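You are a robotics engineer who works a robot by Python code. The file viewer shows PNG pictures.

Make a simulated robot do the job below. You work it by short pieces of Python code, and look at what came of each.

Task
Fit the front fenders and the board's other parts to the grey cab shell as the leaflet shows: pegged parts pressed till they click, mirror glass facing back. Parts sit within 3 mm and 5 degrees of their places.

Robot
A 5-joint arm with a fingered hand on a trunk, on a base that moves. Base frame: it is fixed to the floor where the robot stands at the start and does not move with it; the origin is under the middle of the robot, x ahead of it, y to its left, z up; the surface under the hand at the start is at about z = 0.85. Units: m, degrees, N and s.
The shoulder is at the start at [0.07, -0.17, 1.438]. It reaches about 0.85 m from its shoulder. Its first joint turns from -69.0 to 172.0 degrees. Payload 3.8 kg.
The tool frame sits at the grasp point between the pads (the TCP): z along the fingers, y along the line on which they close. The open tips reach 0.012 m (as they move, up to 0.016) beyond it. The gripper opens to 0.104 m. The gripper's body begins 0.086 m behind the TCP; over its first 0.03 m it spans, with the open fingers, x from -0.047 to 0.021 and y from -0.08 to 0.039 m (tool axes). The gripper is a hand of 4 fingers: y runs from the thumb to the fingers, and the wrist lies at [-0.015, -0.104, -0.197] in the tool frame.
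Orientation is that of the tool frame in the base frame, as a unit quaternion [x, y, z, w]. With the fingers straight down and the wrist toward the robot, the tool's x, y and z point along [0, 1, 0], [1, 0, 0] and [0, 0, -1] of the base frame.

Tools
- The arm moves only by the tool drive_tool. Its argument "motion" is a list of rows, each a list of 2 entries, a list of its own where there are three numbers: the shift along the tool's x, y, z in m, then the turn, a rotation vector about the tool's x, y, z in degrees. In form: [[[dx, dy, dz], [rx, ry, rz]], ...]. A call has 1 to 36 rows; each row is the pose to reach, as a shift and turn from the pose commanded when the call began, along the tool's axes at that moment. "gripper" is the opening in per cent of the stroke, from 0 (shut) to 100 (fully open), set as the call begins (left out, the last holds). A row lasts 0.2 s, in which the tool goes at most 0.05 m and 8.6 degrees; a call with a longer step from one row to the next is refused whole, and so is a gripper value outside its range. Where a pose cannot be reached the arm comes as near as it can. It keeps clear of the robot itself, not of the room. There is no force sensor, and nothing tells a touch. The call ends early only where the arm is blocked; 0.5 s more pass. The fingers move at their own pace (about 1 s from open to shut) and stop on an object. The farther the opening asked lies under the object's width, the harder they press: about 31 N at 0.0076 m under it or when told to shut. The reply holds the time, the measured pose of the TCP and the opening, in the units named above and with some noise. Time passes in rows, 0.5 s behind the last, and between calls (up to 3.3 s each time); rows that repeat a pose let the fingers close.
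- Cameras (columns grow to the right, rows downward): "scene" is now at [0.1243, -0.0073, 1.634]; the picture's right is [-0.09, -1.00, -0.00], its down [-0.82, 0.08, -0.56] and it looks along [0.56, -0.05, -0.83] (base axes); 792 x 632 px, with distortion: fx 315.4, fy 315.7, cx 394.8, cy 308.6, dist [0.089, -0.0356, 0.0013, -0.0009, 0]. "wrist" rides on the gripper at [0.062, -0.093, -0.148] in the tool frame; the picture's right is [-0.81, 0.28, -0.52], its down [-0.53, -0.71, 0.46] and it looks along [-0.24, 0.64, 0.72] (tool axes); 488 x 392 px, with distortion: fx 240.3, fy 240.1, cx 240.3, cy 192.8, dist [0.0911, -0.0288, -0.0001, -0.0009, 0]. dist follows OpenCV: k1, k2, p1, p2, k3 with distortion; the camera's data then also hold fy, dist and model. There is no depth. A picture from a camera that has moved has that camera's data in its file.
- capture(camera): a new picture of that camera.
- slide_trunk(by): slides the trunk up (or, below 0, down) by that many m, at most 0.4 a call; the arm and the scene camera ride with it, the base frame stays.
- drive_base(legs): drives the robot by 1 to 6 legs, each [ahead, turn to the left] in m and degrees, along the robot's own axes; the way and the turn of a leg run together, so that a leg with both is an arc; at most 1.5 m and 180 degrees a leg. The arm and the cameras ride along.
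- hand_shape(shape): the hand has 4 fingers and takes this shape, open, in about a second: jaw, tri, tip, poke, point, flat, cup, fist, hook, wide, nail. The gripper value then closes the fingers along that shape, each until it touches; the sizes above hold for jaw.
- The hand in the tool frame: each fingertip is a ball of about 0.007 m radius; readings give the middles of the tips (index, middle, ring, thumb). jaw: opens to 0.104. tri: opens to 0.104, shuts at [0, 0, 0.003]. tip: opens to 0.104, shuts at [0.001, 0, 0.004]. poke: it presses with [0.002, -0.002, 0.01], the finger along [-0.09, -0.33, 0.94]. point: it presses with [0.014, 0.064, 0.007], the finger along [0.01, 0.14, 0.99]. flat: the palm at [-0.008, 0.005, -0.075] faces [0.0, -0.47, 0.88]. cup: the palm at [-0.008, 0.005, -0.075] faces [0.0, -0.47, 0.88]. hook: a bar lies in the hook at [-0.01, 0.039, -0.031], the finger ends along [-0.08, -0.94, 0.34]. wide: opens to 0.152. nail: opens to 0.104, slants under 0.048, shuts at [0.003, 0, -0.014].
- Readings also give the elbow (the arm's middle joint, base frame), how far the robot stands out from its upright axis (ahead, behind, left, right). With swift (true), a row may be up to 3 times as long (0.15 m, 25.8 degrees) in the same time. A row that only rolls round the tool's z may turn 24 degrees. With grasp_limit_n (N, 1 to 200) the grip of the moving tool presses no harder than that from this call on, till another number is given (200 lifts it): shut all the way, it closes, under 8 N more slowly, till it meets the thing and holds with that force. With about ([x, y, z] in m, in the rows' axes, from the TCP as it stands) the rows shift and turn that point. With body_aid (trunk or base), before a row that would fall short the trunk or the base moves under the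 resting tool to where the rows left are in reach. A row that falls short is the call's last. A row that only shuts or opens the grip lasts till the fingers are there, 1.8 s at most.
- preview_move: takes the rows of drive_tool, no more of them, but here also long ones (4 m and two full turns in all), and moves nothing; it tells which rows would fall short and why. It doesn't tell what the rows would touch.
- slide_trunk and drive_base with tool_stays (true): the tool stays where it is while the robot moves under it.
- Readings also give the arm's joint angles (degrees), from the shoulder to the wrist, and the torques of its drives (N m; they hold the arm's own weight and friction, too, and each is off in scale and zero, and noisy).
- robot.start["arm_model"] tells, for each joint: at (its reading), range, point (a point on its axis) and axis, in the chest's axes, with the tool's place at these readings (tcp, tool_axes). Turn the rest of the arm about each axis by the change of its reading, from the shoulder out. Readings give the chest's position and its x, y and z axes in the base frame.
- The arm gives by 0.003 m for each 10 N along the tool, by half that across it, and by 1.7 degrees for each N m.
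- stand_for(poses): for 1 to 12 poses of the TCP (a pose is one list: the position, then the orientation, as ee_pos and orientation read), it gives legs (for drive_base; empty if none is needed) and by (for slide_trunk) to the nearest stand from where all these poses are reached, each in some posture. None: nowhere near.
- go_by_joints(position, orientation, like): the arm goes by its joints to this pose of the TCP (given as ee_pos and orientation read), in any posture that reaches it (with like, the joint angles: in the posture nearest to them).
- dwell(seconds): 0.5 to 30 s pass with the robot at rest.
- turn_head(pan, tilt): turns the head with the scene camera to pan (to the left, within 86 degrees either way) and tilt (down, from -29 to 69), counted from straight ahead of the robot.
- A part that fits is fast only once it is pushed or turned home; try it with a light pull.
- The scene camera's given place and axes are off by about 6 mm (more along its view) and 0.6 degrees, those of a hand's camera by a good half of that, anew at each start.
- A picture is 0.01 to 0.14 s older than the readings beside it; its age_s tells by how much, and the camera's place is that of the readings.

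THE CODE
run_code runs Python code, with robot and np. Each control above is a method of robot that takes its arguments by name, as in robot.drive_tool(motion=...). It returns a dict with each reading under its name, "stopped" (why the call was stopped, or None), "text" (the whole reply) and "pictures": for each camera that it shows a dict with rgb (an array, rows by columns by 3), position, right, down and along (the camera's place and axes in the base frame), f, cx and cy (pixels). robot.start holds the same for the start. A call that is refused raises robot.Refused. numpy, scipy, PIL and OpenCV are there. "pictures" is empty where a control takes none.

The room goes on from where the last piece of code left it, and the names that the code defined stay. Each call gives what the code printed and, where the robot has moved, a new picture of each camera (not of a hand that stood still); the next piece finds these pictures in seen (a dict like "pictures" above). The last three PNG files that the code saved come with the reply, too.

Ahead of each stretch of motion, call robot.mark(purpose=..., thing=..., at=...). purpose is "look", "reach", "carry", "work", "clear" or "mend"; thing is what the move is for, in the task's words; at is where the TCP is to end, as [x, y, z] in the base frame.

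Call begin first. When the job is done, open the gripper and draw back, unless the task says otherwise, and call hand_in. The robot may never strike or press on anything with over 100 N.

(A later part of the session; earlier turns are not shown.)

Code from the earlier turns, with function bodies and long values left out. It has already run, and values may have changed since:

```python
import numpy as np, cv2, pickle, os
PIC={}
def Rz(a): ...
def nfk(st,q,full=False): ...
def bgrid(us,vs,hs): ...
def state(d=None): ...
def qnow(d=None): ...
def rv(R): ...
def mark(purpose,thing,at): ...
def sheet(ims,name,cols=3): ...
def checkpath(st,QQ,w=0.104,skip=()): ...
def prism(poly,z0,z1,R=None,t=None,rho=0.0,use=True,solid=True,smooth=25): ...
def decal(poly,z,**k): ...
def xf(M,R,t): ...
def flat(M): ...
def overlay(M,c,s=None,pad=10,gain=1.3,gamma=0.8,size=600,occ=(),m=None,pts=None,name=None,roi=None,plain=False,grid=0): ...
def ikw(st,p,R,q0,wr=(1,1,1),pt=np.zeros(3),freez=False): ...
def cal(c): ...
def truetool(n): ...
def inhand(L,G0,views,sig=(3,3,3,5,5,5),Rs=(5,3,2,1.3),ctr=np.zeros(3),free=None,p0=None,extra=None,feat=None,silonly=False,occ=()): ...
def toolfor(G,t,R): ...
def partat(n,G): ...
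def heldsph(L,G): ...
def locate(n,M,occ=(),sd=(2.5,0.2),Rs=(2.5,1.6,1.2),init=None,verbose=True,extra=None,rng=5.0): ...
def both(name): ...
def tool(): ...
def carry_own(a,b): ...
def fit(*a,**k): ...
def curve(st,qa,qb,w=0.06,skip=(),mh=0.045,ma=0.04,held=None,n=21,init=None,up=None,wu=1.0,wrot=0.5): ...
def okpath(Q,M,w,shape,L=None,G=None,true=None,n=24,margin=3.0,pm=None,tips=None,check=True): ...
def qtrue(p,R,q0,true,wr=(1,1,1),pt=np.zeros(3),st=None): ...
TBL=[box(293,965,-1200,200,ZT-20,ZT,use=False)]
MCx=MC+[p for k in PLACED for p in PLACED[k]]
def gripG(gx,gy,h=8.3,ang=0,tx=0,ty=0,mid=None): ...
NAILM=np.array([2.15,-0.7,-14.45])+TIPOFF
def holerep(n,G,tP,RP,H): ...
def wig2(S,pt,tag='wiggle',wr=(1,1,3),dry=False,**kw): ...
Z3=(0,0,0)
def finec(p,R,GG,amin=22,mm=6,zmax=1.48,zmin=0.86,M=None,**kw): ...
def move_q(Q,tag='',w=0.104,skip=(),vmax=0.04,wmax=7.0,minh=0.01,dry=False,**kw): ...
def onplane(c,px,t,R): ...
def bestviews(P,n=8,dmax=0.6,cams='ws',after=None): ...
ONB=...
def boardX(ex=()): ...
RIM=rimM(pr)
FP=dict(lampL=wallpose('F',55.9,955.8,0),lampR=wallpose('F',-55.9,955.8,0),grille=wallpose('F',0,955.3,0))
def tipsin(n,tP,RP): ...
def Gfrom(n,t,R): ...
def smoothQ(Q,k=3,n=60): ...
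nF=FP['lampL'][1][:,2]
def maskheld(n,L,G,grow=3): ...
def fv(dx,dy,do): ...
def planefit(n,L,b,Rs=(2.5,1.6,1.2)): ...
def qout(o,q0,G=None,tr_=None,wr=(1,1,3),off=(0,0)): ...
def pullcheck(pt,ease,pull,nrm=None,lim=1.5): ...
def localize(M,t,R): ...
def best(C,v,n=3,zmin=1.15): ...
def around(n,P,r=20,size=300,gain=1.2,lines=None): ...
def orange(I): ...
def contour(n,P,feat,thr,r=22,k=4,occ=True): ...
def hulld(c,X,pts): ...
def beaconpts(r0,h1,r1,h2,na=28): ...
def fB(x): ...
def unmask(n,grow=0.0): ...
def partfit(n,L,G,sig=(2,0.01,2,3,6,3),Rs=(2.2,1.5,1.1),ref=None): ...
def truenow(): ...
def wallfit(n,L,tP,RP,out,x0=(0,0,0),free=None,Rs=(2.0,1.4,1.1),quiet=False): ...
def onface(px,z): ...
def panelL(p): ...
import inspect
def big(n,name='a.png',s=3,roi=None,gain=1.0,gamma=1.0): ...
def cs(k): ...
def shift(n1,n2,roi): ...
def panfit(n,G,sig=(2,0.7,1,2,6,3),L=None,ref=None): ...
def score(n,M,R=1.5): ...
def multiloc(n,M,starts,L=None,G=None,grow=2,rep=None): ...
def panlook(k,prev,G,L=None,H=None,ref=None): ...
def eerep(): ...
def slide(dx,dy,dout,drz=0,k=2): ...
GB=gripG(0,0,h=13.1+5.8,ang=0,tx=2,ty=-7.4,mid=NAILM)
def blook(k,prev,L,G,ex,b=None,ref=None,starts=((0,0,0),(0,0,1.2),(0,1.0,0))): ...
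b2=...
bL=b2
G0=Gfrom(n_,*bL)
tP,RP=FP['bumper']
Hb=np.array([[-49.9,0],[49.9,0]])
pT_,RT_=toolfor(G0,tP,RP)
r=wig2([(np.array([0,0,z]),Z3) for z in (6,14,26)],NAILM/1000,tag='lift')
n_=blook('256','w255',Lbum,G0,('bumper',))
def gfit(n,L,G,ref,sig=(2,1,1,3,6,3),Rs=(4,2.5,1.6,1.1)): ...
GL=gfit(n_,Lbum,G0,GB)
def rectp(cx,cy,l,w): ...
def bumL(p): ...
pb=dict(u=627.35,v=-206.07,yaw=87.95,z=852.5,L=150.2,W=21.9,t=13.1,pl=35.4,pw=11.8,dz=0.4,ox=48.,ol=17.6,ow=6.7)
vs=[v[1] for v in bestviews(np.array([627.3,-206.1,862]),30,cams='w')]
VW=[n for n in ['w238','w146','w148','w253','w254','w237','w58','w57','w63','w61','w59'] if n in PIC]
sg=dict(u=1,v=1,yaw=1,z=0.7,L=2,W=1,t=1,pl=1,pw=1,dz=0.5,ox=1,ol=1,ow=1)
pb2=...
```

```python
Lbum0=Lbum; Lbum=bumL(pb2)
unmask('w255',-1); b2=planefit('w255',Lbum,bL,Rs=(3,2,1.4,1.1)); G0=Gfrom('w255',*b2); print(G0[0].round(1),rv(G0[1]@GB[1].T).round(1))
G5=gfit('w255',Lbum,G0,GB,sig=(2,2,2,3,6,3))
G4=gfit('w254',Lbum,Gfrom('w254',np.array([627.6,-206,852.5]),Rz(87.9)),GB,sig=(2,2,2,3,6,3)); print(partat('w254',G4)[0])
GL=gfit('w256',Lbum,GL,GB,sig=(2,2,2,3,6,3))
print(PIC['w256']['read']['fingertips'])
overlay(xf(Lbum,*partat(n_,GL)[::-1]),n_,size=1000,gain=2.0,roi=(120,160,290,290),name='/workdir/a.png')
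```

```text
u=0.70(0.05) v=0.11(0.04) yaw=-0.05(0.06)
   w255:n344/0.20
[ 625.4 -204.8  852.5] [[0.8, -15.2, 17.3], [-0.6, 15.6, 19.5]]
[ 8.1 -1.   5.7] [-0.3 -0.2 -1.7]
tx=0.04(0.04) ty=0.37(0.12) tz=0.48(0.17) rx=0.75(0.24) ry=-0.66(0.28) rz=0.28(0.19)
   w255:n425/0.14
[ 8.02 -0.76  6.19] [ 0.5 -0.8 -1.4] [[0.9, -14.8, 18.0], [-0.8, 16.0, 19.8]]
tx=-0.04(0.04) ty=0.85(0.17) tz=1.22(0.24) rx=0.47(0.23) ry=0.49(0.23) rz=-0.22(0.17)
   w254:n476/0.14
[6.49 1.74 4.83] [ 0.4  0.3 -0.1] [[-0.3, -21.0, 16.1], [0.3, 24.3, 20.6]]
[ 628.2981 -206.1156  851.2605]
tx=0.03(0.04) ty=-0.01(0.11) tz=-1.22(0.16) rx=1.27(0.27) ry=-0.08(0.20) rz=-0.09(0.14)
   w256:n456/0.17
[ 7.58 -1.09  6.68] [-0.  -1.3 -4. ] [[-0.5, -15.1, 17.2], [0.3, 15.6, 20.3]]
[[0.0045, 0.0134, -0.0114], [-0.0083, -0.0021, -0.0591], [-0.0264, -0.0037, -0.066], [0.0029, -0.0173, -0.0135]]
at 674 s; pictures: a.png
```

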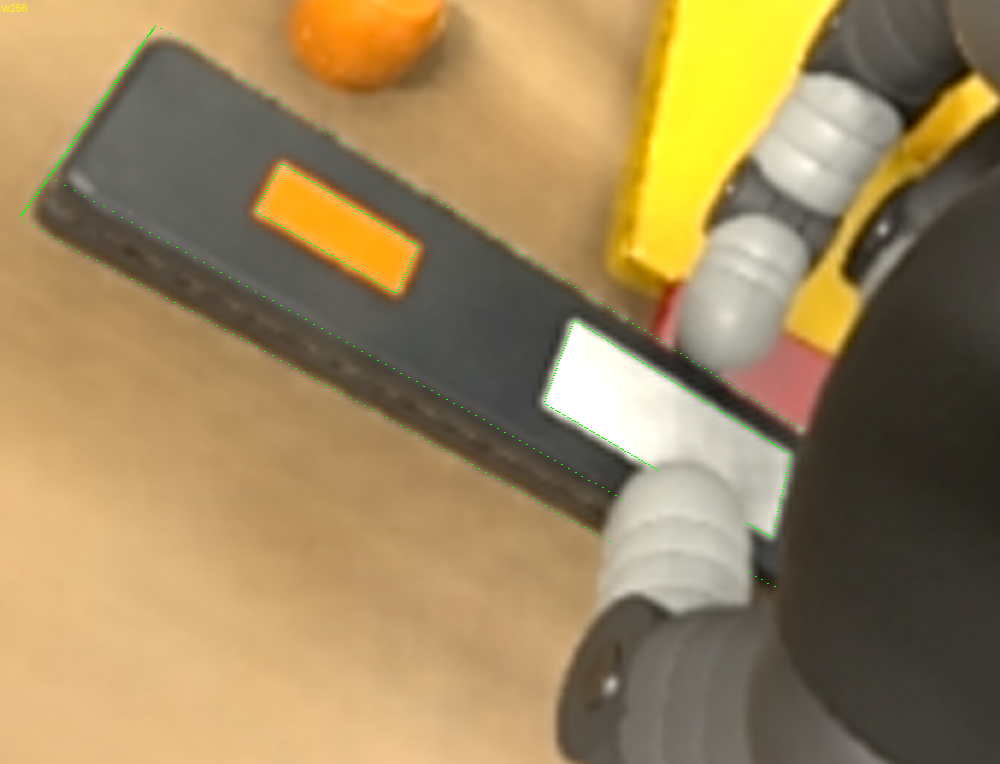

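```python
st=state(); p0,R0=tool(); tr=(p0+np.array([-0.001,0.005,-0.003]),R0)
qT=np.array([-37,66,63,30,-117.]); qa=qout(60,qT); print(qa,qtrue.err); qb=qout(24,qa); print(qb,qtrue.err); q_=qout(4,qb); print(q_,qtrue.err)
Qc=curve(st,qnow(),qa,w=0.016,mh=0.035,held=heldsph(Lbum,GL))
Q=smoothQ(Qc+[qb],1.2); P=np.array([nfk(st,q)[0] for q in Q]); print(np.c_[(P[::4]*1000).round(0),np.array([nfk(st,q)[1][:,2] for q in Q[::4]]).round(2)])
okpath(Q,MCx+TBL+boardX(('bumper',)),16,'nail',Lbum,GL,true=tr,margin=8,check=False)
okpath(Q,MCx,16,'nail',Lbum,GL,true=tr,margin=8,check=False)
print(checkpath(st,Q,w=0.016,skip=('cab',)))
```

```text
[ -38.9962   62.4668   54.6611   44.3167 -118.5188] [ 0.2246 -3.5018  0.1929]
[ -36.4761   62.6873   60.4166   33.2332 -114.9122] [ 0.3163  2.1509 -0.1215]
[ -33.3604   61.2056   62.4044   27.584  -114.1794] [ 1.9475  5.9513 -0.3444]
[[ 632.   -221.    904.      0.03   -0.17   -0.99]
 [ 644.   -251.    977.      0.27   -0.3    -0.91]
 [ 639.   -285.   1034.      0.46   -0.45   -0.76]
 [ 627.   -321.   1063.      0.59   -0.57   -0.57]
 [ 613.   -352.   1068.      0.69   -0.62   -0.38]
 [ 596.   -376.   1061.      0.78   -0.59   -0.22]
 [ 574.   -391.   1045.      0.87   -0.48   -0.11]
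 [ 544.   -396.   1024.      0.95   -0.32   -0.07]
 [ 503.   -393.   1001.      0.99   -0.13   -0.07]
 [ 453.   -388.    979.      0.99    0.06   -0.09]
 [ 401.   -391.    963.      0.97    0.21   -0.09]
 [ 364.   -419.    951.      0.96    0.27   -0.04]
 [ 355.   -472.    940.      0.97    0.25    0.02]
 [ 356.   -536.    931.      0.98    0.2     0.05]
 [ 364.   -589.    924.      0.99    0.13    0.04]]
room {'index': (20.2, 1.0), 'part': (15.6, 1.0)} qm 15.8
room {'part': (15.6, 1.0)} qm 15.8
{'hand': -0.038, 'at': 0.0, 'arm': 0.058, 'self': 0.062, 'qm': 15.8}
at 674 s; pictures: none, as the robot has not moved
```

```python
Qc=curve(st,qnow(),qa,w=0.016,mh=0.035,held=heldsph(Lbum,GL),skip=('parts',))
Q=smoothQ(Qc+[qb],1.2); P=np.array([nfk(st,q)[0] for q in Q]); print(np.c_[(P[::4]*1000).round(0),np.array([nfk(st,q)[1][:,2] for q in Q[::4]]).round(2)])
okpath(Q,TBL+boardX(('bumper',)),16,'nail',Lbum,GL,true=tr,margin=8,check=False,n=60)
okpath(Q,MCx,16,'nail',Lbum,GL,true=tr,margin=8,check=False,n=60)
print(checkpath(st,Q,w=0.016,skip=('cab','parts')))
```

```text
[[ 627.   -218.    892.      0.02   -0.16   -0.99]
 [ 626.   -238.    917.      0.22   -0.27   -0.94]
 [ 618.   -257.    944.      0.41   -0.38   -0.83]
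 [ 605.   -276.    965.      0.56   -0.47   -0.68]
 [ 589.   -296.    976.      0.69   -0.51   -0.51]
 [ 568.   -313.    980.      0.79   -0.5    -0.34]
 [ 542.   -327.    979.      0.88   -0.43   -0.19]
 [ 510.   -338.    974.      0.95   -0.31   -0.08]
 [ 472.   -349.    968.      0.99   -0.16   -0.01]
 [ 430.   -361.    963.      1.      0.01    0.03]
 [ 390.   -381.    958.      0.99    0.15    0.05]
 [ 361.   -418.    952.      0.97    0.24    0.06]
 [ 354.   -475.    942.      0.97    0.25    0.07]
 [ 356.   -538.    932.      0.98    0.21    0.06]
 [ 364.   -590.    924.      0.99    0.13    0.04]]
room {'index': (19.7, 0.98), 'part': (21.4, 0.0)} qm 18.4
room {'part': (15.6, 1.0)} qm 18.4
{'hand': 0.028, 'at': 0.97, 'arm': 0.101, 'self': 0.052, 'qm': 18.3}
at 674 s; pictures: none, as the robot has not moved
```

```python
r=move_q(Q,'bumper to wall',w=0.016,skip=('cab','parts'),wmax=6.5); assert not r['stopped']; print(r['gripper_width'])
def wlook(k,prev,L,G,H,ref,starts=((0,0,0),(0,1.3,0),(0,-1.3,0),(-1,0,1)),rng=0,sig=(2,0.7,1,2,6,3),show=True):
    both(k); n_='w'+k; PIC[n_]['own']=carry_own(prev,n_); Gc=gfit(n_,L,G,ref,sig=sig)
    if rng: maskheld(n_,L,Gc,grow=2); locate(n_,MCx,init=PIC[n_]['own'],rng=rng)
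    multiloc(n_,MCx,starts,L,Gc); holerep(n_,Gc,tP,RP,H)
    p_,R_=truetool(n_); print('tool',((p_*1000-tP)@RP).round(1))
    ims=[overlay(xf(L,*partat(n_,Gc)[::-1]),n_,size=800,gain=1.8,pad=25)]
    if show: maskheld(n_,L,Gc,grow=1); ims.append(overlay(MCx,n_,size=800,gain=1.7,roi=(40,40,392,392))); unmask(n_,-1)
    sheet(ims,'/workdir/a.png',len(ims)); return n_,Gc
n_,Gc=wlook('257','w248',Lbum,GL,Hb,GB,rng=4)
```

```text
[28, 6] rows {'hand': 0.025, 'at': 0.0, 'arm': 0.07, 'self': 0.052, 'qm': 18.3} every row is in reach
t 682.1 stop None | st [0.023  0.0198 2.2157 1.3652] q [ -36.6   62.9   60.4   33.3 -114.9] 
  tcp [ 0.3925 -0.5915  0.9263] y [ 0.0327  0.0685 -0.9971] z [0.9976 0.058  0.0367] w 0.0002 nail
0.0002
tx=0.04(0.16) ty=0.45(0.29) tz=-1.26(0.45) rx=2.65(1.21) ry=-4.93(1.69) rz=-2.63(0.92)
   w257:n102/0.46
[ 6.29 -1.46  5.61] [ 2.7 -6.1 -6.6] [[-0.6, -4.4, 19.1], [-1.7, 5.5, 20.8]]
w257 n 1785 mad 0.43 true-cam [-1.5  4.  -3.2] [-0.03 -0.43 -0.5 ] true-ee [-3.7  6.3 -2.9] true-fk [-1.5  4.  -3.2]
w257 (0, 0, 0) score 660 n 2000 mad 0.72 true-fk [-3.4  4.1 -4. ] [-0.55 -0.03 -0.47]
w257 (0, 1.3, 0) score 442 n 1660 mad 0.70 true-fk [-3.2  6.4 -4. ] [0.18 0.08 0.53]
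w257 (0, -1.3, 0) score 930 n 2337 mad 0.64 true-fk [-2.8  4.4 -2.8] [ 0.22  0.74 -0.66]
w257 (-1, 0, 1) score 969 n 2399 mad 0.58 true-fk [-2.9  4.3 -2.8] [-0.05  0.29 -0.01]
w257 holes off their pegs (x,y,out): [[-1.1, 0.7, 29.5], [-1.4, 5.6, 25.1]] deg [3.  2.6 2.7]
tool [-7.2  1.9 33.3]
at 682 s; pictures: scene, wrist, a.png
```

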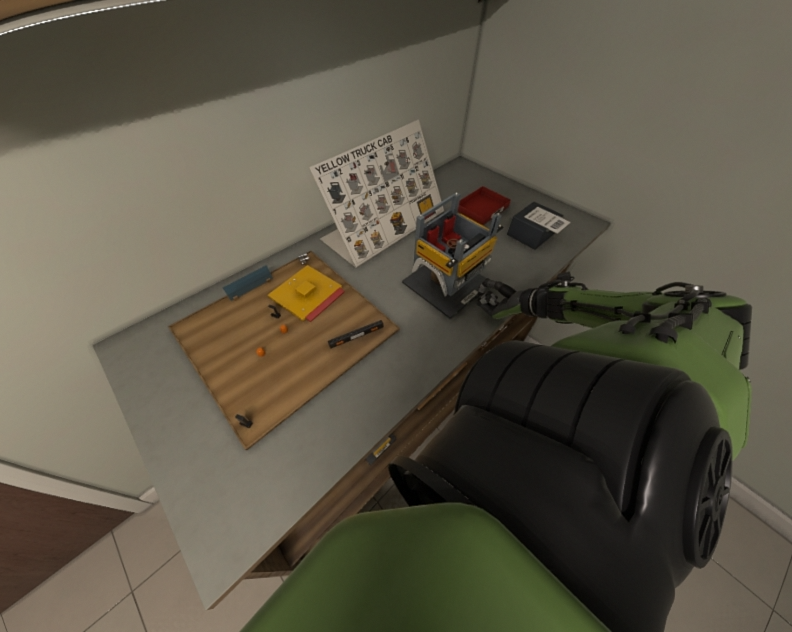

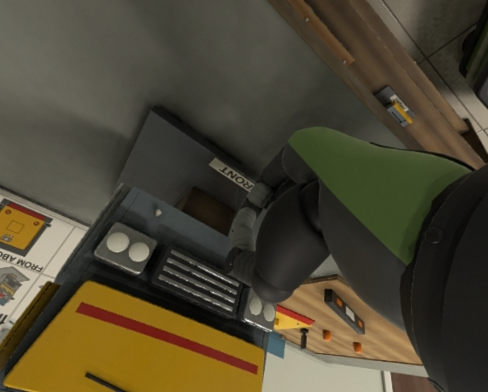

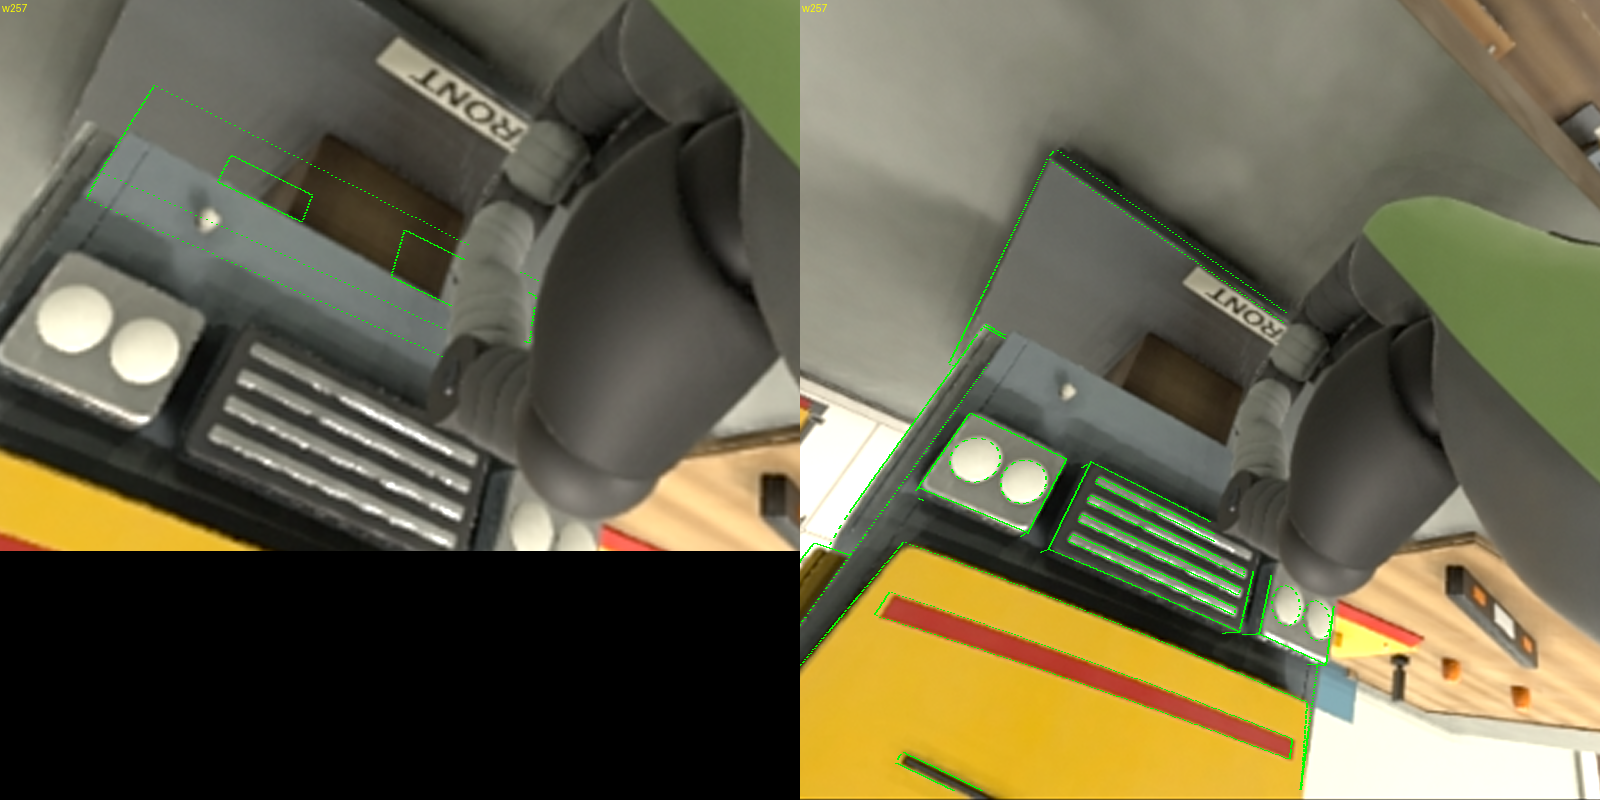

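```python
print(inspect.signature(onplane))
c=cal('s257')
for px in ((330,344),(383,324)): print(onplane(c,np.array(px,float),np.array([0,0,860.]),np.eye(3)).round(1))
sheet([big('s257',None,s=8,roi=(310,300,410,370),gain=1.8,gamma=0.8),big('w257',None,s=8,roi=(300,275,400,345),gain=1.5,gamma=0.8),big('s257',None,s=4,roi=(210,240,410,380),gain=1.5),big('s256',None,s=4,roi=(210,240,410,380),gain=1.5)],'/workdir/a.png',2)
```

```text
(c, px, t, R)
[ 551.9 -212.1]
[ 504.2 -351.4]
at 682 s; pictures: a.png
```

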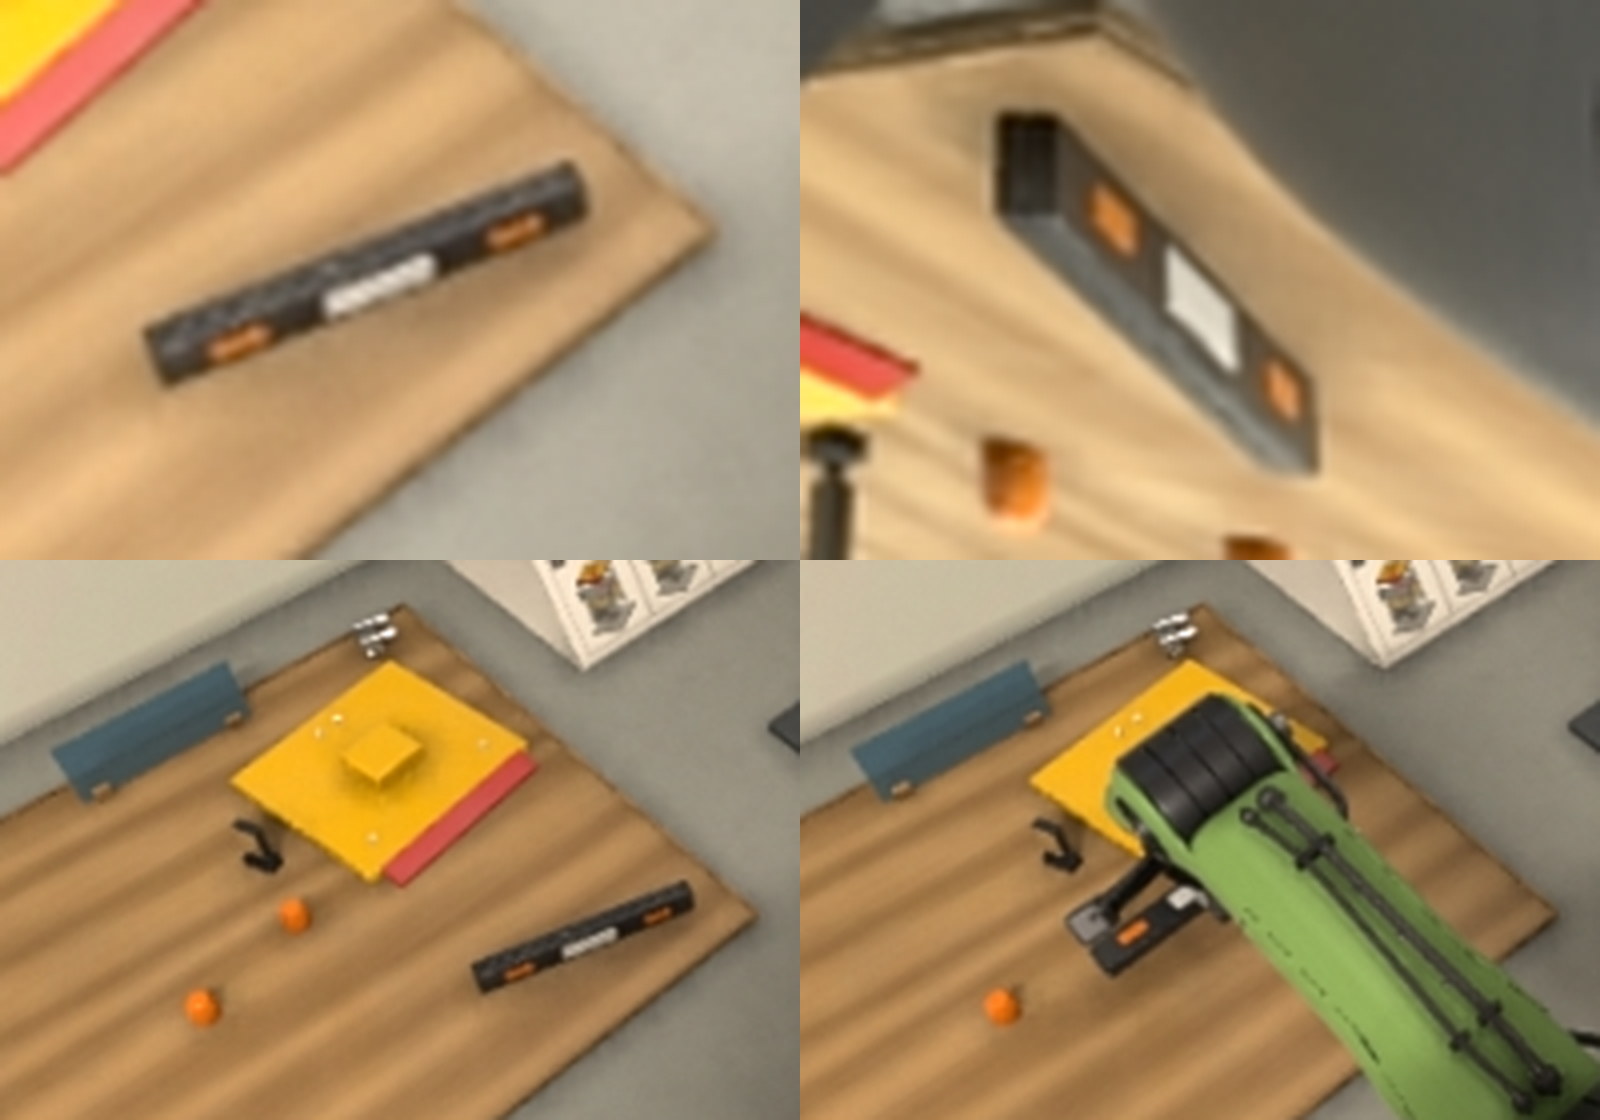

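```python
ONB_b=ONB.pop('bumper')
unmask('w257',0); multiloc('w257',MCx+boardX(),[(0,0,0),(0,1.5,0),(0,-1.5,0),(1.5,0,0),(1.5,1.5,0)])
unmask('s257'); locate('s257',MCx+boardX(),rng=8)
def sideR(yaw): return Rz(yaw)@np.array([[0,0,-1.],[-1,0,0],[0,1,0]])
ps_=dict(u=534.,v=-284.,yaw=-19.)
fn=lambda p:xf(Lbum,sideR(p['yaw']),np.array([p['u'],p['v'],852.3+10.95]))
ps_=fit(fn,ps_,dict(u=10,v=10,yaw=5),['s257','w257'],Rs=(6,4,2.5,1.6,1.2))
sheet([overlay(M,c,size=700,gain=1.6,pad=15) for M,c in zip(fit.Ms,fit.cams)],'/workdir/a.png',2)
F_=flat(RIM)[0]; print(F_.min(0),F_.max(0))
```

```text
w257 (0, 0, 0) score 1387 n 2887 mad 0.50 true-fk [-1.8  3.8 -3. ] [-0.03  0.19 -0.2 ]
w257 (0, 1.5, 0) score 1080 n 2562 mad 0.53 true-fk [-1.1  6.6 -3. ] [-0.    0.41 -0.34]
w257 (0, -1.5, 0) score 1391 n 2883 mad 0.50 true-fk [-1.8  3.8 -3. ] [-0.04  0.18 -0.2 ]
w257 (1.5, 0, 0) score 1384 n 2882 mad 0.50 true-fk [-1.8  3.8 -3. ] [-0.03  0.2  -0.2 ]
w257 (1.5, 1.5, 0) score 1032 n 2573 mad 0.60 true-fk [-1.6  5.6 -3. ] [-0.1   0.22 -0.29]
s257 n 1783 mad 0.38 true-cam [ 4.3  6.5 -0.7] [-0.21  0.21 -0.41] true-ee [-193.3  505.8  475.6] true-fk [-191.2  503.5  475.4]
u=534.37(0.15) v=-278.07(0.31) yaw=-17.62(0.12)
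   s257:n140/0.33 w257:n137/0.21
[ 466.3388 -380.895   847.8   ] [890.6612  56.0014 857.42  ]
at 682 s; pictures: a.png
```

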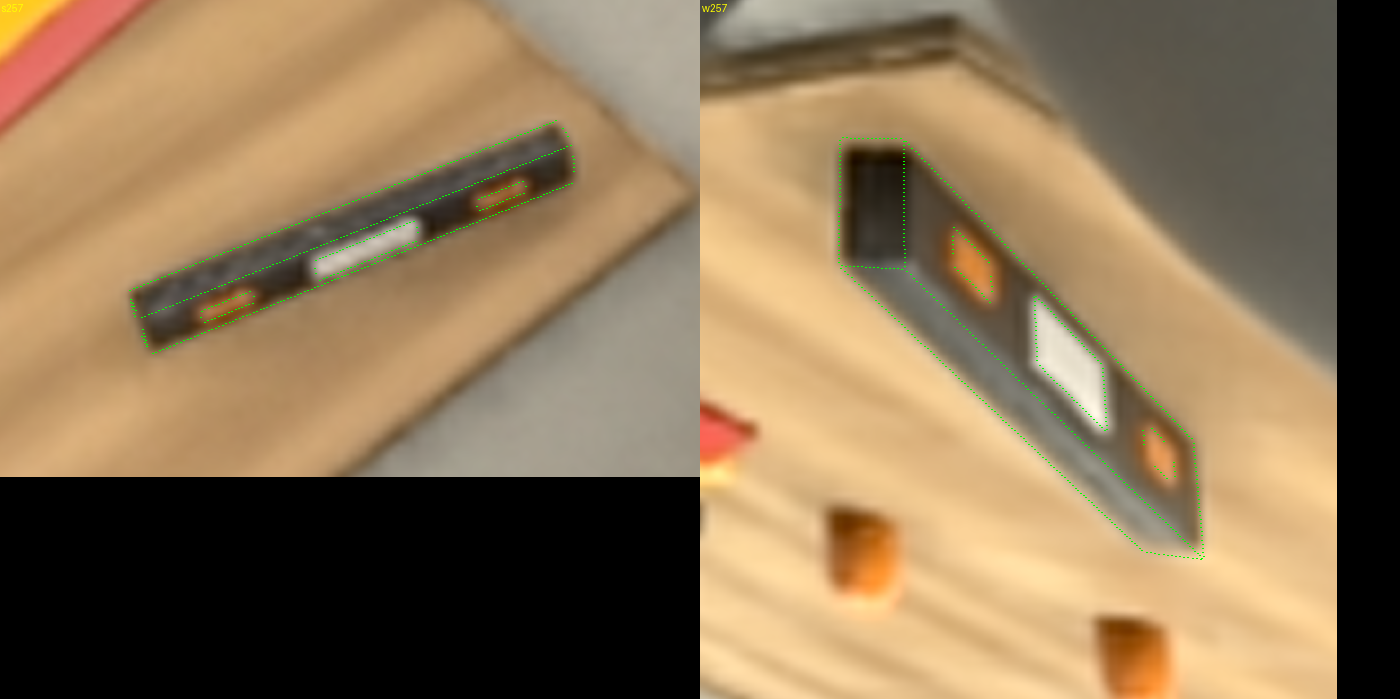

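```python
st=state(); yb=ps_['yaw']; nb=Rz(yb)[:,0]; cb=np.array([ps_['u'],ps_['v'],852.5]); bN=(cb+nb*11.5,Rz(yb+90)); print(bN[0])
for tx in (-1,):
  for ty in (-20,-16,-12,-8,-4,0,4,8):
    G_=gripG(0,0,h=16.2,ang=0,tx=tx,ty=ty,mid=NAILM)
    pG,RG=toolfor(G_,*bN); C=finec(pG,RG,bgrid([st[0]],[st[1]],np.r_[st[2],np.arange(-40,40,2.0)]),hc=-0.06)
    print(ty,'pick',[(round(float(c[2]),1),round(float(c[3]),2)) for c in C if c[3]>1.2])
```

```text
[ 545.3292 -281.5543  852.5   ]
-20 pick [(12.0, 1.23), (14.0, 1.26), (16.0, 1.28), (18.0, 1.3), (20.0, 1.32), (22.0, 1.33), (24.0, 1.35), (26.0, 1.36), (28.0, 1.37), (30.0, 1.38), (32.0, 1.39), (34.0, 1.4), (36.0, 1.4), (38.0, 1.41)]
-16 pick [(8.0, 1.23), (10.0, 1.26), (12.0, 1.29), (14.0, 1.31), (16.0, 1.33), (18.0, 1.34), (20.0, 1.35), (22.0, 1.37), (24.0, 1.38), (26.0, 1.39), (28.0, 1.39), (30.0, 1.4), (32.0, 1.41), (34.0, 1.41), (36.0, 1.42), (38.0, 1.42)]
-12 pick [(2.2, 1.21), (2.0, 1.2), (4.0, 1.25), (6.0, 1.28), (8.0, 1.3), (10.0, 1.32), (12.0, 1.34), (14.0, 1.36), (16.0, 1.37), (18.0, 1.38), (20.0, 1.39), (22.0, 1.4), (24.0, 1.41), (26.0, 1.41), (28.0, 1.42), (30.0, 1.42), (32.0, 1.43), (34.0, 1.43), (36.0, 1.43), (38.0, 1.43)]
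-8 pick [(2.2, 1.31), (-2.0, 1.22), (0.0, 1.27), (2.0, 1.3), (4.0, 1.33), (6.0, 1.35), (8.0, 1.37), (10.0, 1.39), (12.0, 1.4), (14.0, 1.41), (16.0, 1.42), (18.0, 1.43), (20.0, 1.43), (22.0, 1.44), (24.0, 1.44), (26.0, 1.44), (28.0, 1.45), (30.0, 1.45), (32.0, 1.45), (34.0, 1.44), (36.0, 1.44), (38.0, 1.43)]
-4 pick [(2.2, 1.41), (-6.0, 1.28), (-4.0, 1.33), (-2.0, 1.36), (0.0, 1.39), (2.0, 1.41), (4.0, 1.43), (6.0, 1.44), (8.0, 1.45), (10.0, 1.46), (12.0, 1.47), (14.0, 1.47), (16.0, 1.48), (28.0, 1.48), (30.0, 1.47), (32.0, 1.47), (34.0, 1.46), (36.0, 1.45), (38.0, 1.36), (38.0, 1.43)]
0 pick [(-12.0, 1.34), (-10.0, 1.43), (-8.0, 1.48), (34.0, 1.48), (36.0, 1.38), (36.0, 1.45)]
4 pick [(-28.0, 1.47), (-26.0, 1.44), (-24.0, 1.41), (-22.0, 1.35), (-20.0, 1.25), (30.0, 1.33), (34.0, 1.38)]
8 pick [(-34.0, 1.36), (-32.0, 1.33), (-30.0, 1.3), (-28.0, 1.26), (32.0, 1.38), (34.0, 1.41), (4.0, 1.21), (14.0, 1.25), (16.0, 1.26), (20.0, 1.28)]
at 682 s; pictures: none, as the robot has not moved
```

```python
GB2=gripG(0,0,h=16.2,ang=0,tx=-1,ty=-5.7,mid=NAILM); pG,RG=toolfor(GB2,*bN)
Lside=xf(Lbum,sideR(yb),np.array([ps_['u'],ps_['v'],852.3+10.95]))
pS=pG+(-nb*12.5+[0,0,10.8])/1000
qG=ikw(st,pG,RG,np.array([10,15,75,-60,10.])); print(qG,rv(RG.T@nfk(st,qG)[1]))
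qpre=ikw(st,pS+[0,0,0.035],RG,qG); print(qpre)
p0,R0=tool(); q1=ikw(st,p0+nF*0.015,R0,qnow())
Q=smoothQ([q1]+curve(st,q1,qpre,w=0.03,mh=0.035,skip=('parts',)),1.2); P=np.array([nfk(st,q)[0] for q in Q]); print((P[::6]*1000).round(0))
okpath(Q,MCx+TBL+boardX()+Lside,30,'nail',true=truetool('w257'),margin=8,n=60)
mark('mend','bumper',pG)
r=move_q(Q,'back to bumper',w=0.03,skip=('cab','parts'),gripper=29,grasp_limit_n=200,wmax=8.0); assert not r['stopped']
both('258'); locate('w258',boardX()+Lside,rng=5); unmask('w258'); multiloc('w258',boardX(),[(0,0,0),(0,1.2,0),(1.2,0,0),(0,0,1.5)])
ps2=fit(fn,ps_,dict(u=5,v=5,yaw=3),['w258'],Rs=(4,2.5,1.6,1.2))
overlay(boardX()+fn(ps2),'w258',size=1200,gain=1.3,roi=(0,0,488,392),name='/workdir/a.png')
```

```text
[  4.4676  18.9275  92.03   -62.7131  22.2108] [ 0.0039  0.0087 -0.0059]
[  3.0909  20.5832 102.6744 -72.1142  23.3773]
[[ 382. -588.  927.]
 [ 357. -546.  931.]
 [ 351. -489.  922.]
 [ 376. -440.  911.]
 [ 415. -404.  910.]
 [ 453. -377.  917.]
 [ 482. -357.  922.]
 [ 500. -344.  916.]
 [ 512. -330.  903.]
 [ 524. -307.  897.]]
room {'index': (19.8, 0.0)} qm 15.0
[23, 4] rows {'hand': 0.027, 'at': 0.0, 'arm': 0.07, 'self': 0.089, 'qm': 15.0} would fall short: row 5, 6 (row 5: the arm can't take that pose from this posture; short by 0.01 m and 4.0 degrees; another posture of the arm reaches the last pose; with body_aid the robot looks for a place from which the rows are in reach)
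Traceback (most recent call last):
  File "code582", line 10, in <module>
    r=move_q(Q,'back to bumper',w=0.03,skip=('cab','parts'),gripper=29,grasp_limit_n=200,wmax=8.0); assert not r['stopped']
  File "code369", line 10, in move_q
    assert ck['hand']>minh and ck['arm']>0.015 and 'every row' in pv
           ^^^^^^^^^^^^^^^^^^^^^^^^^^^^^^^^^^^^^^^^^^^^^^^^^^^^^^^^^
AssertionError
at 682 s; pictures: scene, wrist
```

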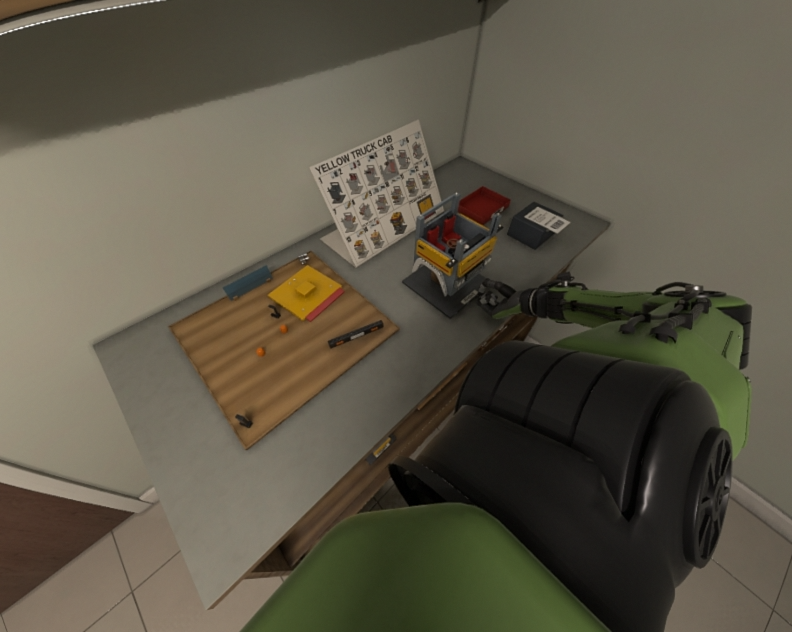

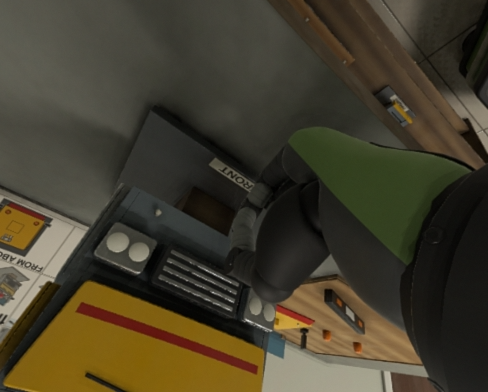

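```python
print(np.array(Q[::4]).round(0))
```

```text
[[ -38.   63.   59.   36. -114.]
 [ -44.   67.   62.   44. -105.]
 [ -49.   69.   66.   47.  -93.]
 [ -51.   70.   73.   46.  -80.]
 [ -50.   68.   80.   40.  -69.]
 [ -46.   64.   87.   30.  -59.]
 [ -42.   60.   93.   20.  -51.]
 [ -37.   55.   98.    9.  -42.]
 [ -32.   49.  102.   -2.  -34.]
 [ -26.   44.  105.  -13.  -25.]
 [ -21.   39.  107.  -24.  -16.]
 [ -17.   34.  107.  -34.   -7.]
 [ -11.   30.  106.  -45.    2.]
 [  -6.   26.  105.  -55.   11.]
 [   0.   22.  103.  -67.   19.]]
at 682 s; pictures: none, as the robot has not moved
```

```python
print(np.array(Qc[::2]).round(0)); print((np.array([nfk(st,q)[0] for q in Qc[::2]])*1000).round(0))
for k in (16,14,12):
    Qr=list(Qc[k:][::-1])
    Q=smoothQ(Qr+curve(st,Qr[-1],qpre,w=0.03,mh=0.035,skip=('parts',)),1.2); P=np.array([nfk(st,q)[0] for q in Q]); print(k,(P[::6]*1000).round(0).tolist())
    okpath(Q,MCx+TBL+boardX()+Lside,30,'nail',true=truetool('w257'),margin=8,n=60,check=False)
    move_q(Q,'back to bumper',w=0.03,skip=('cab','parts'),wmax=8.0,dry=True)
```

```text
[[  18.   10.   84.  -63.   -1.]
 [  13.   12.   90.  -57.   -5.]
 [   9.   14.   96.  -50.   -9.]
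 [   5.   17.  100.  -43.  -14.]
 [   0.   20.  102.  -35.  -20.]
 [  -4.   24.  104.  -26.  -26.]
 [  -9.   28.  104.  -17.  -32.]
 [ -14.   33.  103.   -6.  -39.]
 [ -19.   39.  100.    4.  -45.]
 [ -25.   44.   98.   15.  -51.]
 [ -30.   49.   95.   25.  -57.]
 [ -35.   54.   92.   35.  -63.]
 [ -40.   58.   88.   43.  -69.]
 [ -44.   61.   85.   50.  -74.]
 [ -46.   64.   81.   54.  -80.]
 [ -48.   65.   77.   56.  -86.]
 [ -48.   66.   73.   56.  -92.]
 [ -46.   65.   68.   54.  -99.]
 [ -44.   64.   63.   51. -107.]
 [ -41.   63.   57.   47. -115.]]
[[ 627. -218.  895.]
 [ 626. -232.  912.]
 [ 623. -244.  931.]
 [ 616. -257.  949.]
 [ 607. -271.  964.]
 [ 596. -286.  975.]
 [ 582. -300.  981.]
 [ 563. -314.  983.]
 [ 541. -326.  981.]
 [ 513. -336.  977.]
 [ 482. -344.  972.]
 [ 449. -353.  967.]
 [ 418. -363.  964.]
 [ 391. -377.  961.]
 [ 371. -394.  958.]
 [ 359. -418.  954.]
 [ 354. -447.  948.]
 [ 353. -483.  942.]
 [ 355. -524.  936.]
 [ 355. -567.  929.]]
16 [[375.0, -590.0, 926.0], [355.0, -508.0, 938.0], [364.0, -411.0, 955.0], [421.0, -363.0, 964.0], [490.0, -343.0, 973.0], [540.0, -326.0, 977.0], [547.0, -320.0, 957.0], [549.0, -314.0, 938.0], [546.0, -305.0, 922.0], [539.0, -293.0, 908.0]]
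room {'index': (18.9, 0.02)} qm 18.4
[25, 4] rows {'hand': 0.026, 'at': 0.02, 'arm': 0.07, 'self': 0.089, 'qm': 18.4} would fall short: row 5, 6 (row 5: the arm can't take that pose from this posture; short by 0.009 m and 3.0 degrees; another posture of the arm reaches the last pose; with body_aid the robot looks for a place from which the rows are in reach)
14 [[374.0, -590.0, 926.0], [355.0, -507.0, 938.0], [364.0, -410.0, 955.0], [422.0, -362.0, 964.0], [491.0, -342.0, 973.0], [547.0, -323.0, 981.0], [564.0, -312.0, 968.0], [561.0, -307.0, 946.0], [553.0, -301.0, 927.0], [542.0, -291.0, 910.0]]
room {'index': (18.9, 0.02)} qm 18.4
[25, 4] rows {'hand': 0.026, 'at': 0.02, 'arm': 0.07, 'self': 0.089, 'qm': 18.4} would fall short: row 5, 6 (row 5: the arm can't take that pose from this posture; short by 0.009 m and 3.0 degrees; another posture of the arm reaches the last pose; with body_aid the robot looks for a place from which the rows are in reach)
12 [[374.0, -590.0, 926.0], [355.0, -507.0, 938.0], [364.0, -410.0, 955.0], [423.0, -362.0, 964.0], [492.0, -342.0, 973.0], [547.0, -323.0, 981.0], [580.0, -301.0, 977.0], [573.0, -298.0, 953.0], [561.0, -295.0, 932.0], [545.0, -289.0, 912.0]]
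room {'index': (18.9, 0.02)} qm 18.4
[25, 4] rows {'hand': 0.026, 'at': 0.02, 'arm': 0.07, 'self': 0.089, 'qm': 18.4} would fall short: row 5, 6 (row 5: the arm can't take that pose from this posture; short by 0.009 m and 3.0 degrees; another posture of the arm reaches the last pose; with body_aid the robot looks for a place from which the rows are in reach)
at 682 s; pictures: scene, wrist
```

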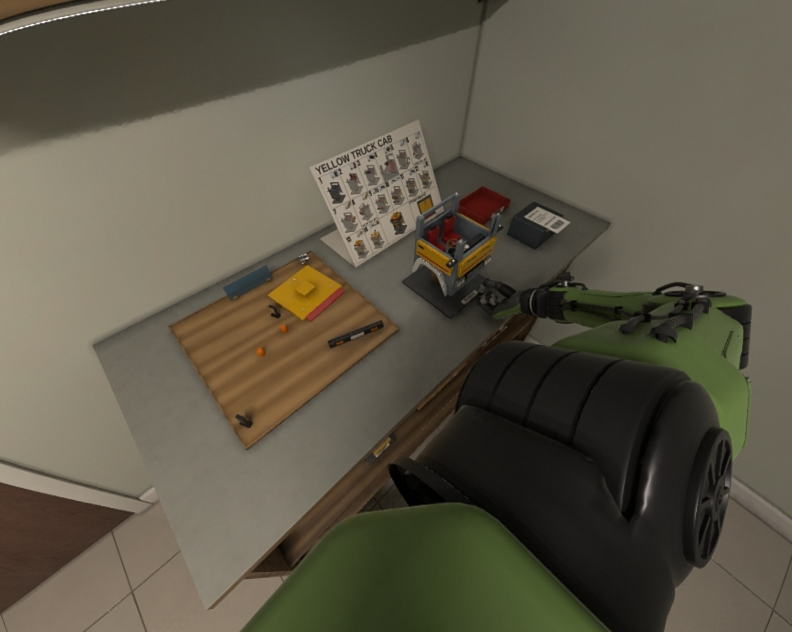

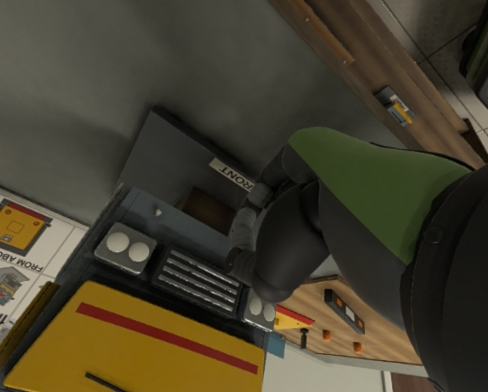

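```python
Q0=smoothQ([q1]+curve(st,q1,qpre,w=0.03,mh=0.035,skip=('parts',)),1.2)
for vm in (0.03,0.022): move_q(Q0,'x',w=0.03,skip=('cab','parts'),wmax=8.0,vmax=vm,dry=True)
for bump in ([4,0,4,-6,0],[6,-3,0,0,0],[0,4,4,-6,0],[8,0,6,-10,0]):
    Qx=[q+np.array(bump)*np.sin(np.pi*min(1,i/len(Q0)/0.5))**2 for i,q in enumerate(Q0)]
    print(bump,(np.array([nfk(st,q)[0] for q in Qx[:30:6]])*1000).round(0).tolist())
    okpath(Qx,MCx+TBL+boardX()+Lside,30,'nail',true=truetool('w257'),margin=8,n=60,check=False)
    move_q(Qx,'x',w=0.03,skip=('cab','parts'),wmax=8.0,dry=True)
```

```text
[24, 4] rows {'hand': 0.027, 'at': 0.0, 'arm': 0.07, 'self': 0.089, 'qm': 15.0} would fall short: row 5, 6 (row 5: the arm can't take that pose from this posture; short by 0.01 m and 4.0 degrees; another posture of the arm reaches the last pose; with body_aid the robot looks for a place from which the rows are in reach)
[24, 4] rows {'hand': 0.027, 'at': 0.0, 'arm': 0.07, 'self': 0.089, 'qm': 15.0} would fall short: row 5, 6 (row 5: the arm can't take that pose from this posture; short by 0.01 m and 4.0 degrees; another posture of the arm reaches the last pose; with body_aid the robot looks for a place from which the rows are in reach)
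[4, 0, 4, -6, 0] [[382.0, -588.0, 927.0], [372.0, -542.0, 935.0], [388.0, -478.0, 934.0], [410.0, -429.0, 927.0], [426.0, -400.0, 918.0]]
room {'index': (19.8, 0.0)} qm 18.6
[23, 4] rows {'hand': 0.027, 'at': 0.0, 'arm': 0.07, 'self': 0.089, 'qm': 18.5} would fall short: row 5, 6 (row 5: the arm can't take that pose from this posture; short by 0.017 m and 5.0 degrees; another posture of the arm reaches the last pose; with body_aid the robot looks for a place from which the rows are in reach)
[6, -3, 0, 0, 0] [[382.0, -588.0, 927.0], [368.0, -543.0, 935.0], [380.0, -483.0, 935.0], [407.0, -434.0, 927.0], [427.0, -401.0, 917.0]]
room {'index': (19.8, 0.0)} qm 20.2
[23, 4] rows {'hand': 0.027, 'at': 0.0, 'arm': 0.07, 'self': 0.089, 'qm': 20.2} would fall short: row 5, 6 (row 5: the arm can't take that pose from this posture; short by 0.011 m and 4.0 degrees; another posture of the arm reaches the last pose; with body_aid the robot looks for a place from which the rows are in reach)
[0, 4, 4, -6, 0] [[382.0, -588.0, 927.0], [368.0, -545.0, 936.0], [377.0, -483.0, 931.0], [396.0, -435.0, 922.0], [421.0, -403.0, 915.0]]
room {'index': (19.8, 0.0)} qm 15.0
[24, 4] rows {'hand': 0.027, 'at': 0.01, 'arm': 0.07, 'self': 0.089, 'qm': 15.0} would fall short: row 5, 6 (row 5: the arm can't take that pose from this posture; short by 0.008 m and 3.0 degrees; another posture of the arm reaches the last pose; with body_aid the robot looks for a place from which the rows are in reach)
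[8, 0, 6, -10, 0] [[382.0, -588.0, 927.0], [384.0, -542.0, 940.0], [419.0, -475.0, 949.0], [439.0, -426.0, 945.0], [437.0, -399.0, 924.0]]
room {'index': (19.8, 0.0), 'thumb': (11.3, 0.19)} qm 21.6
[23, 4] rows {'hand': 0.027, 'at': 0.01, 'arm': 0.07, 'self': 0.089, 'qm': 21.6} would fall short: row 5, 6 (row 5: the arm can't take that pose from this posture; short by 0.021 m and 5.0 degrees; another posture of the arm reaches the last pose; with body_aid the robot looks for a place from which the rows are in reach)
at 682 s; pictures: scene, wrist
```

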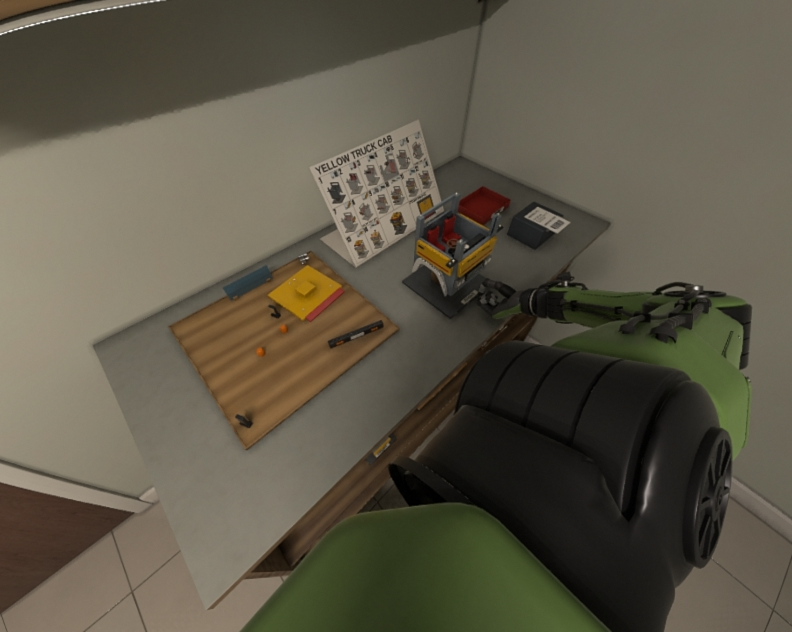

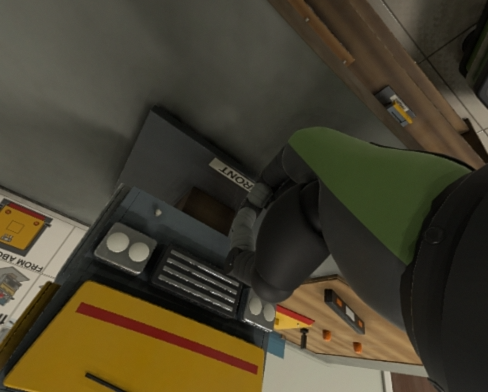

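```python
def detJ(st,q):
    p,R=nfk(st,q); J=[]
    for i in range(5):
        q2=q.copy(); q2[i]+=0.1; p2,R2=nfk(st,q2); J.append(np.r_[(p2-p)/np.radians(0.1),np.radians(rv(R2@R.T))/np.radians(0.1)])
    J.append([0,0,1,0,0,0]); J=np.array(J).T; return np.linalg.det(J),np.linalg.svd(J[:,:5])[1][-1]
print([tuple(np.round(detJ(st,q),3)) for q in Q0[::3]])
for wm in (6,4.5): move_q(Q0,'x',w=0.03,skip=('cab','parts'),wmax=wm,dry=True)
for bump in ([0,8,0,0,0],[-4,6,0,6,0],[0,0,0,0,-25],[0,0,0,0,25],[0,0,0,14,0]):
    Qx=[q+np.array(bump)*np.sin(np.pi*min(1,i/len(Q0)/0.5))**2 for i,q in enumerate(Q0)]
    print(bump,(np.array([nfk(st,q)[0] for q in Qx[:30:6]])*1000).round(0).tolist())
    move_q(Qx,'x',w=0.03,skip=('cab','parts'),wmax=8.0,dry=True)
```

```text
[(np.float64(0.098), np.float64(0.191)), (np.float64(0.108), np.float64(0.192)), (np.float64(0.116), np.float64(0.193)), (np.float64(0.122), np.float64(0.193)), (np.float64(0.123), np.float64(0.192)), (np.float64(0.121), np.float64(0.191)), (np.float64(0.113), np.float64(0.19)), (np.float64(0.102), np.float64(0.189)), (np.float64(0.088), np.float64(0.188)), (np.float64(0.071), np.float64(0.188)), (np.float64(0.054), np.float64(0.188)), (np.float64(0.037), np.float64(0.189)), (np.float64(0.022), np.float64(0.186)), (np.float64(0.009), np.float64(0.164)), (np.float64(-0.003), np.float64(0.148)), (np.float64(-0.012), np.float64(0.146)), (np.float64(-0.019), np.float64(0.157)), (np.float64(-0.024), np.float64(0.168)), (np.float64(-0.026), np.float64(0.174)), (np.float64(-0.026), np.float64(0.176))]
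[31, 5] rows {'hand': 0.027, 'at': 0.0, 'arm': 0.07, 'self': 0.089, 'qm': 15.0} would fall short: row 5, 6 (row 5: the arm can't take that pose from this posture; short by 0.007 m and 3.0 degrees; another posture of the arm reaches the last pose; with body_aid the robot looks for a place from which the rows are in reach)
[36, 11] rows {'hand': 0.027, 'at': 0.0, 'arm': 0.07, 'self': 0.089, 'qm': 15.0} would fall short: row 5, 6 (row 5: the arm can't take that pose from this posture; short by 0.005 m and 2.0 degrees; another posture of the arm reaches the last pose; with body_aid the robot looks for a place from which the rows are in reach)
[0, 8, 0, 0, 0] [[382.0, -588.0, 927.0], [372.0, -551.0, 945.0], [387.0, -497.0, 951.0], [405.0, -450.0, 936.0], [423.0, -409.0, 919.0]]
[24, 4] rows {'hand': 0.027, 'at': 0.01, 'arm': 0.07, 'self': 0.089, 'qm': 15.0} would fall short: row 5, 6, 7 (row 5: the arm can't take that pose from this posture; short by 0.016 m and 5.0 degrees; another posture of the arm reaches the last pose; with body_aid the robot looks for a place from which the rows are in reach)
[-4, 6, 0, 6, 0] [[382.0, -588.0, 927.0], [358.0, -543.0, 939.0], [348.0, -478.0, 938.0], [369.0, -431.0, 923.0], [412.0, -402.0, 914.0]]
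[24, 4] rows {'hand': 0.027, 'at': 0.01, 'arm': 0.07, 'self': 0.089, 'qm': 11.2} would fall short: row 5, 6 (row 5: the arm can't take that pose from this posture; short by 0.011 m and 4.0 degrees; another posture of the arm reaches the last pose; with body_aid the robot looks for a place from which the rows are in reach)
[0, 0, 0, 0, -25] [[382.0, -588.0, 927.0], [358.0, -541.0, 935.0], [354.0, -479.0, 933.0], [381.0, -434.0, 923.0], [418.0, -404.0, 914.0]]
[25, 4] rows {'hand': 0.027, 'at': 0.0, 'arm': 0.07, 'self': 0.089, 'qm': 15.0} would fall short: row 5, 6 (row 5: the arm can't take that pose from this posture; short by 0.01 m and 3.0 degrees; another posture of the arm reaches the last pose; with body_aid the robot looks for a place from which the rows are in reach)
[0, 0, 0, 0, 25] [[382.0, -588.0, 927.0], [356.0, -550.0, 927.0], [344.0, -495.0, 910.0], [367.0, -441.0, 899.0], [412.0, -403.0, 906.0]]
[24, 4] rows {'hand': 0.027, 'at': 0.0, 'arm': 0.07, 'self': 0.089, 'qm': 15.0} would fall short: row 5, 6 (row 5: the arm can't take that pose from this posture; short by 0.006 m and 4.0 degrees; another posture of the arm reaches the last pose; with body_aid the robot looks for a place from which the rows are in reach)
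[0, 0, 0, 14, 0] [[382.0, -588.0, 927.0], [357.0, -529.0, 940.0], [345.0, -449.0, 951.0], [372.0, -401.0, 939.0], [416.0, -390.0, 919.0]]
[25, 4] rows {'hand': 0.027, 'at': 0.0, 'arm': 0.07, 'self': 0.089, 'qm': 15.0} would fall short: row 5, 6 (row 5: the arm can't take that pose from this posture; short by 0.011 m and 4.0 degrees; another posture of the arm reaches the last pose; with body_aid the robot looks for a place from which the rows are in reach)
at 682 s; pictures: scene, wrist
```

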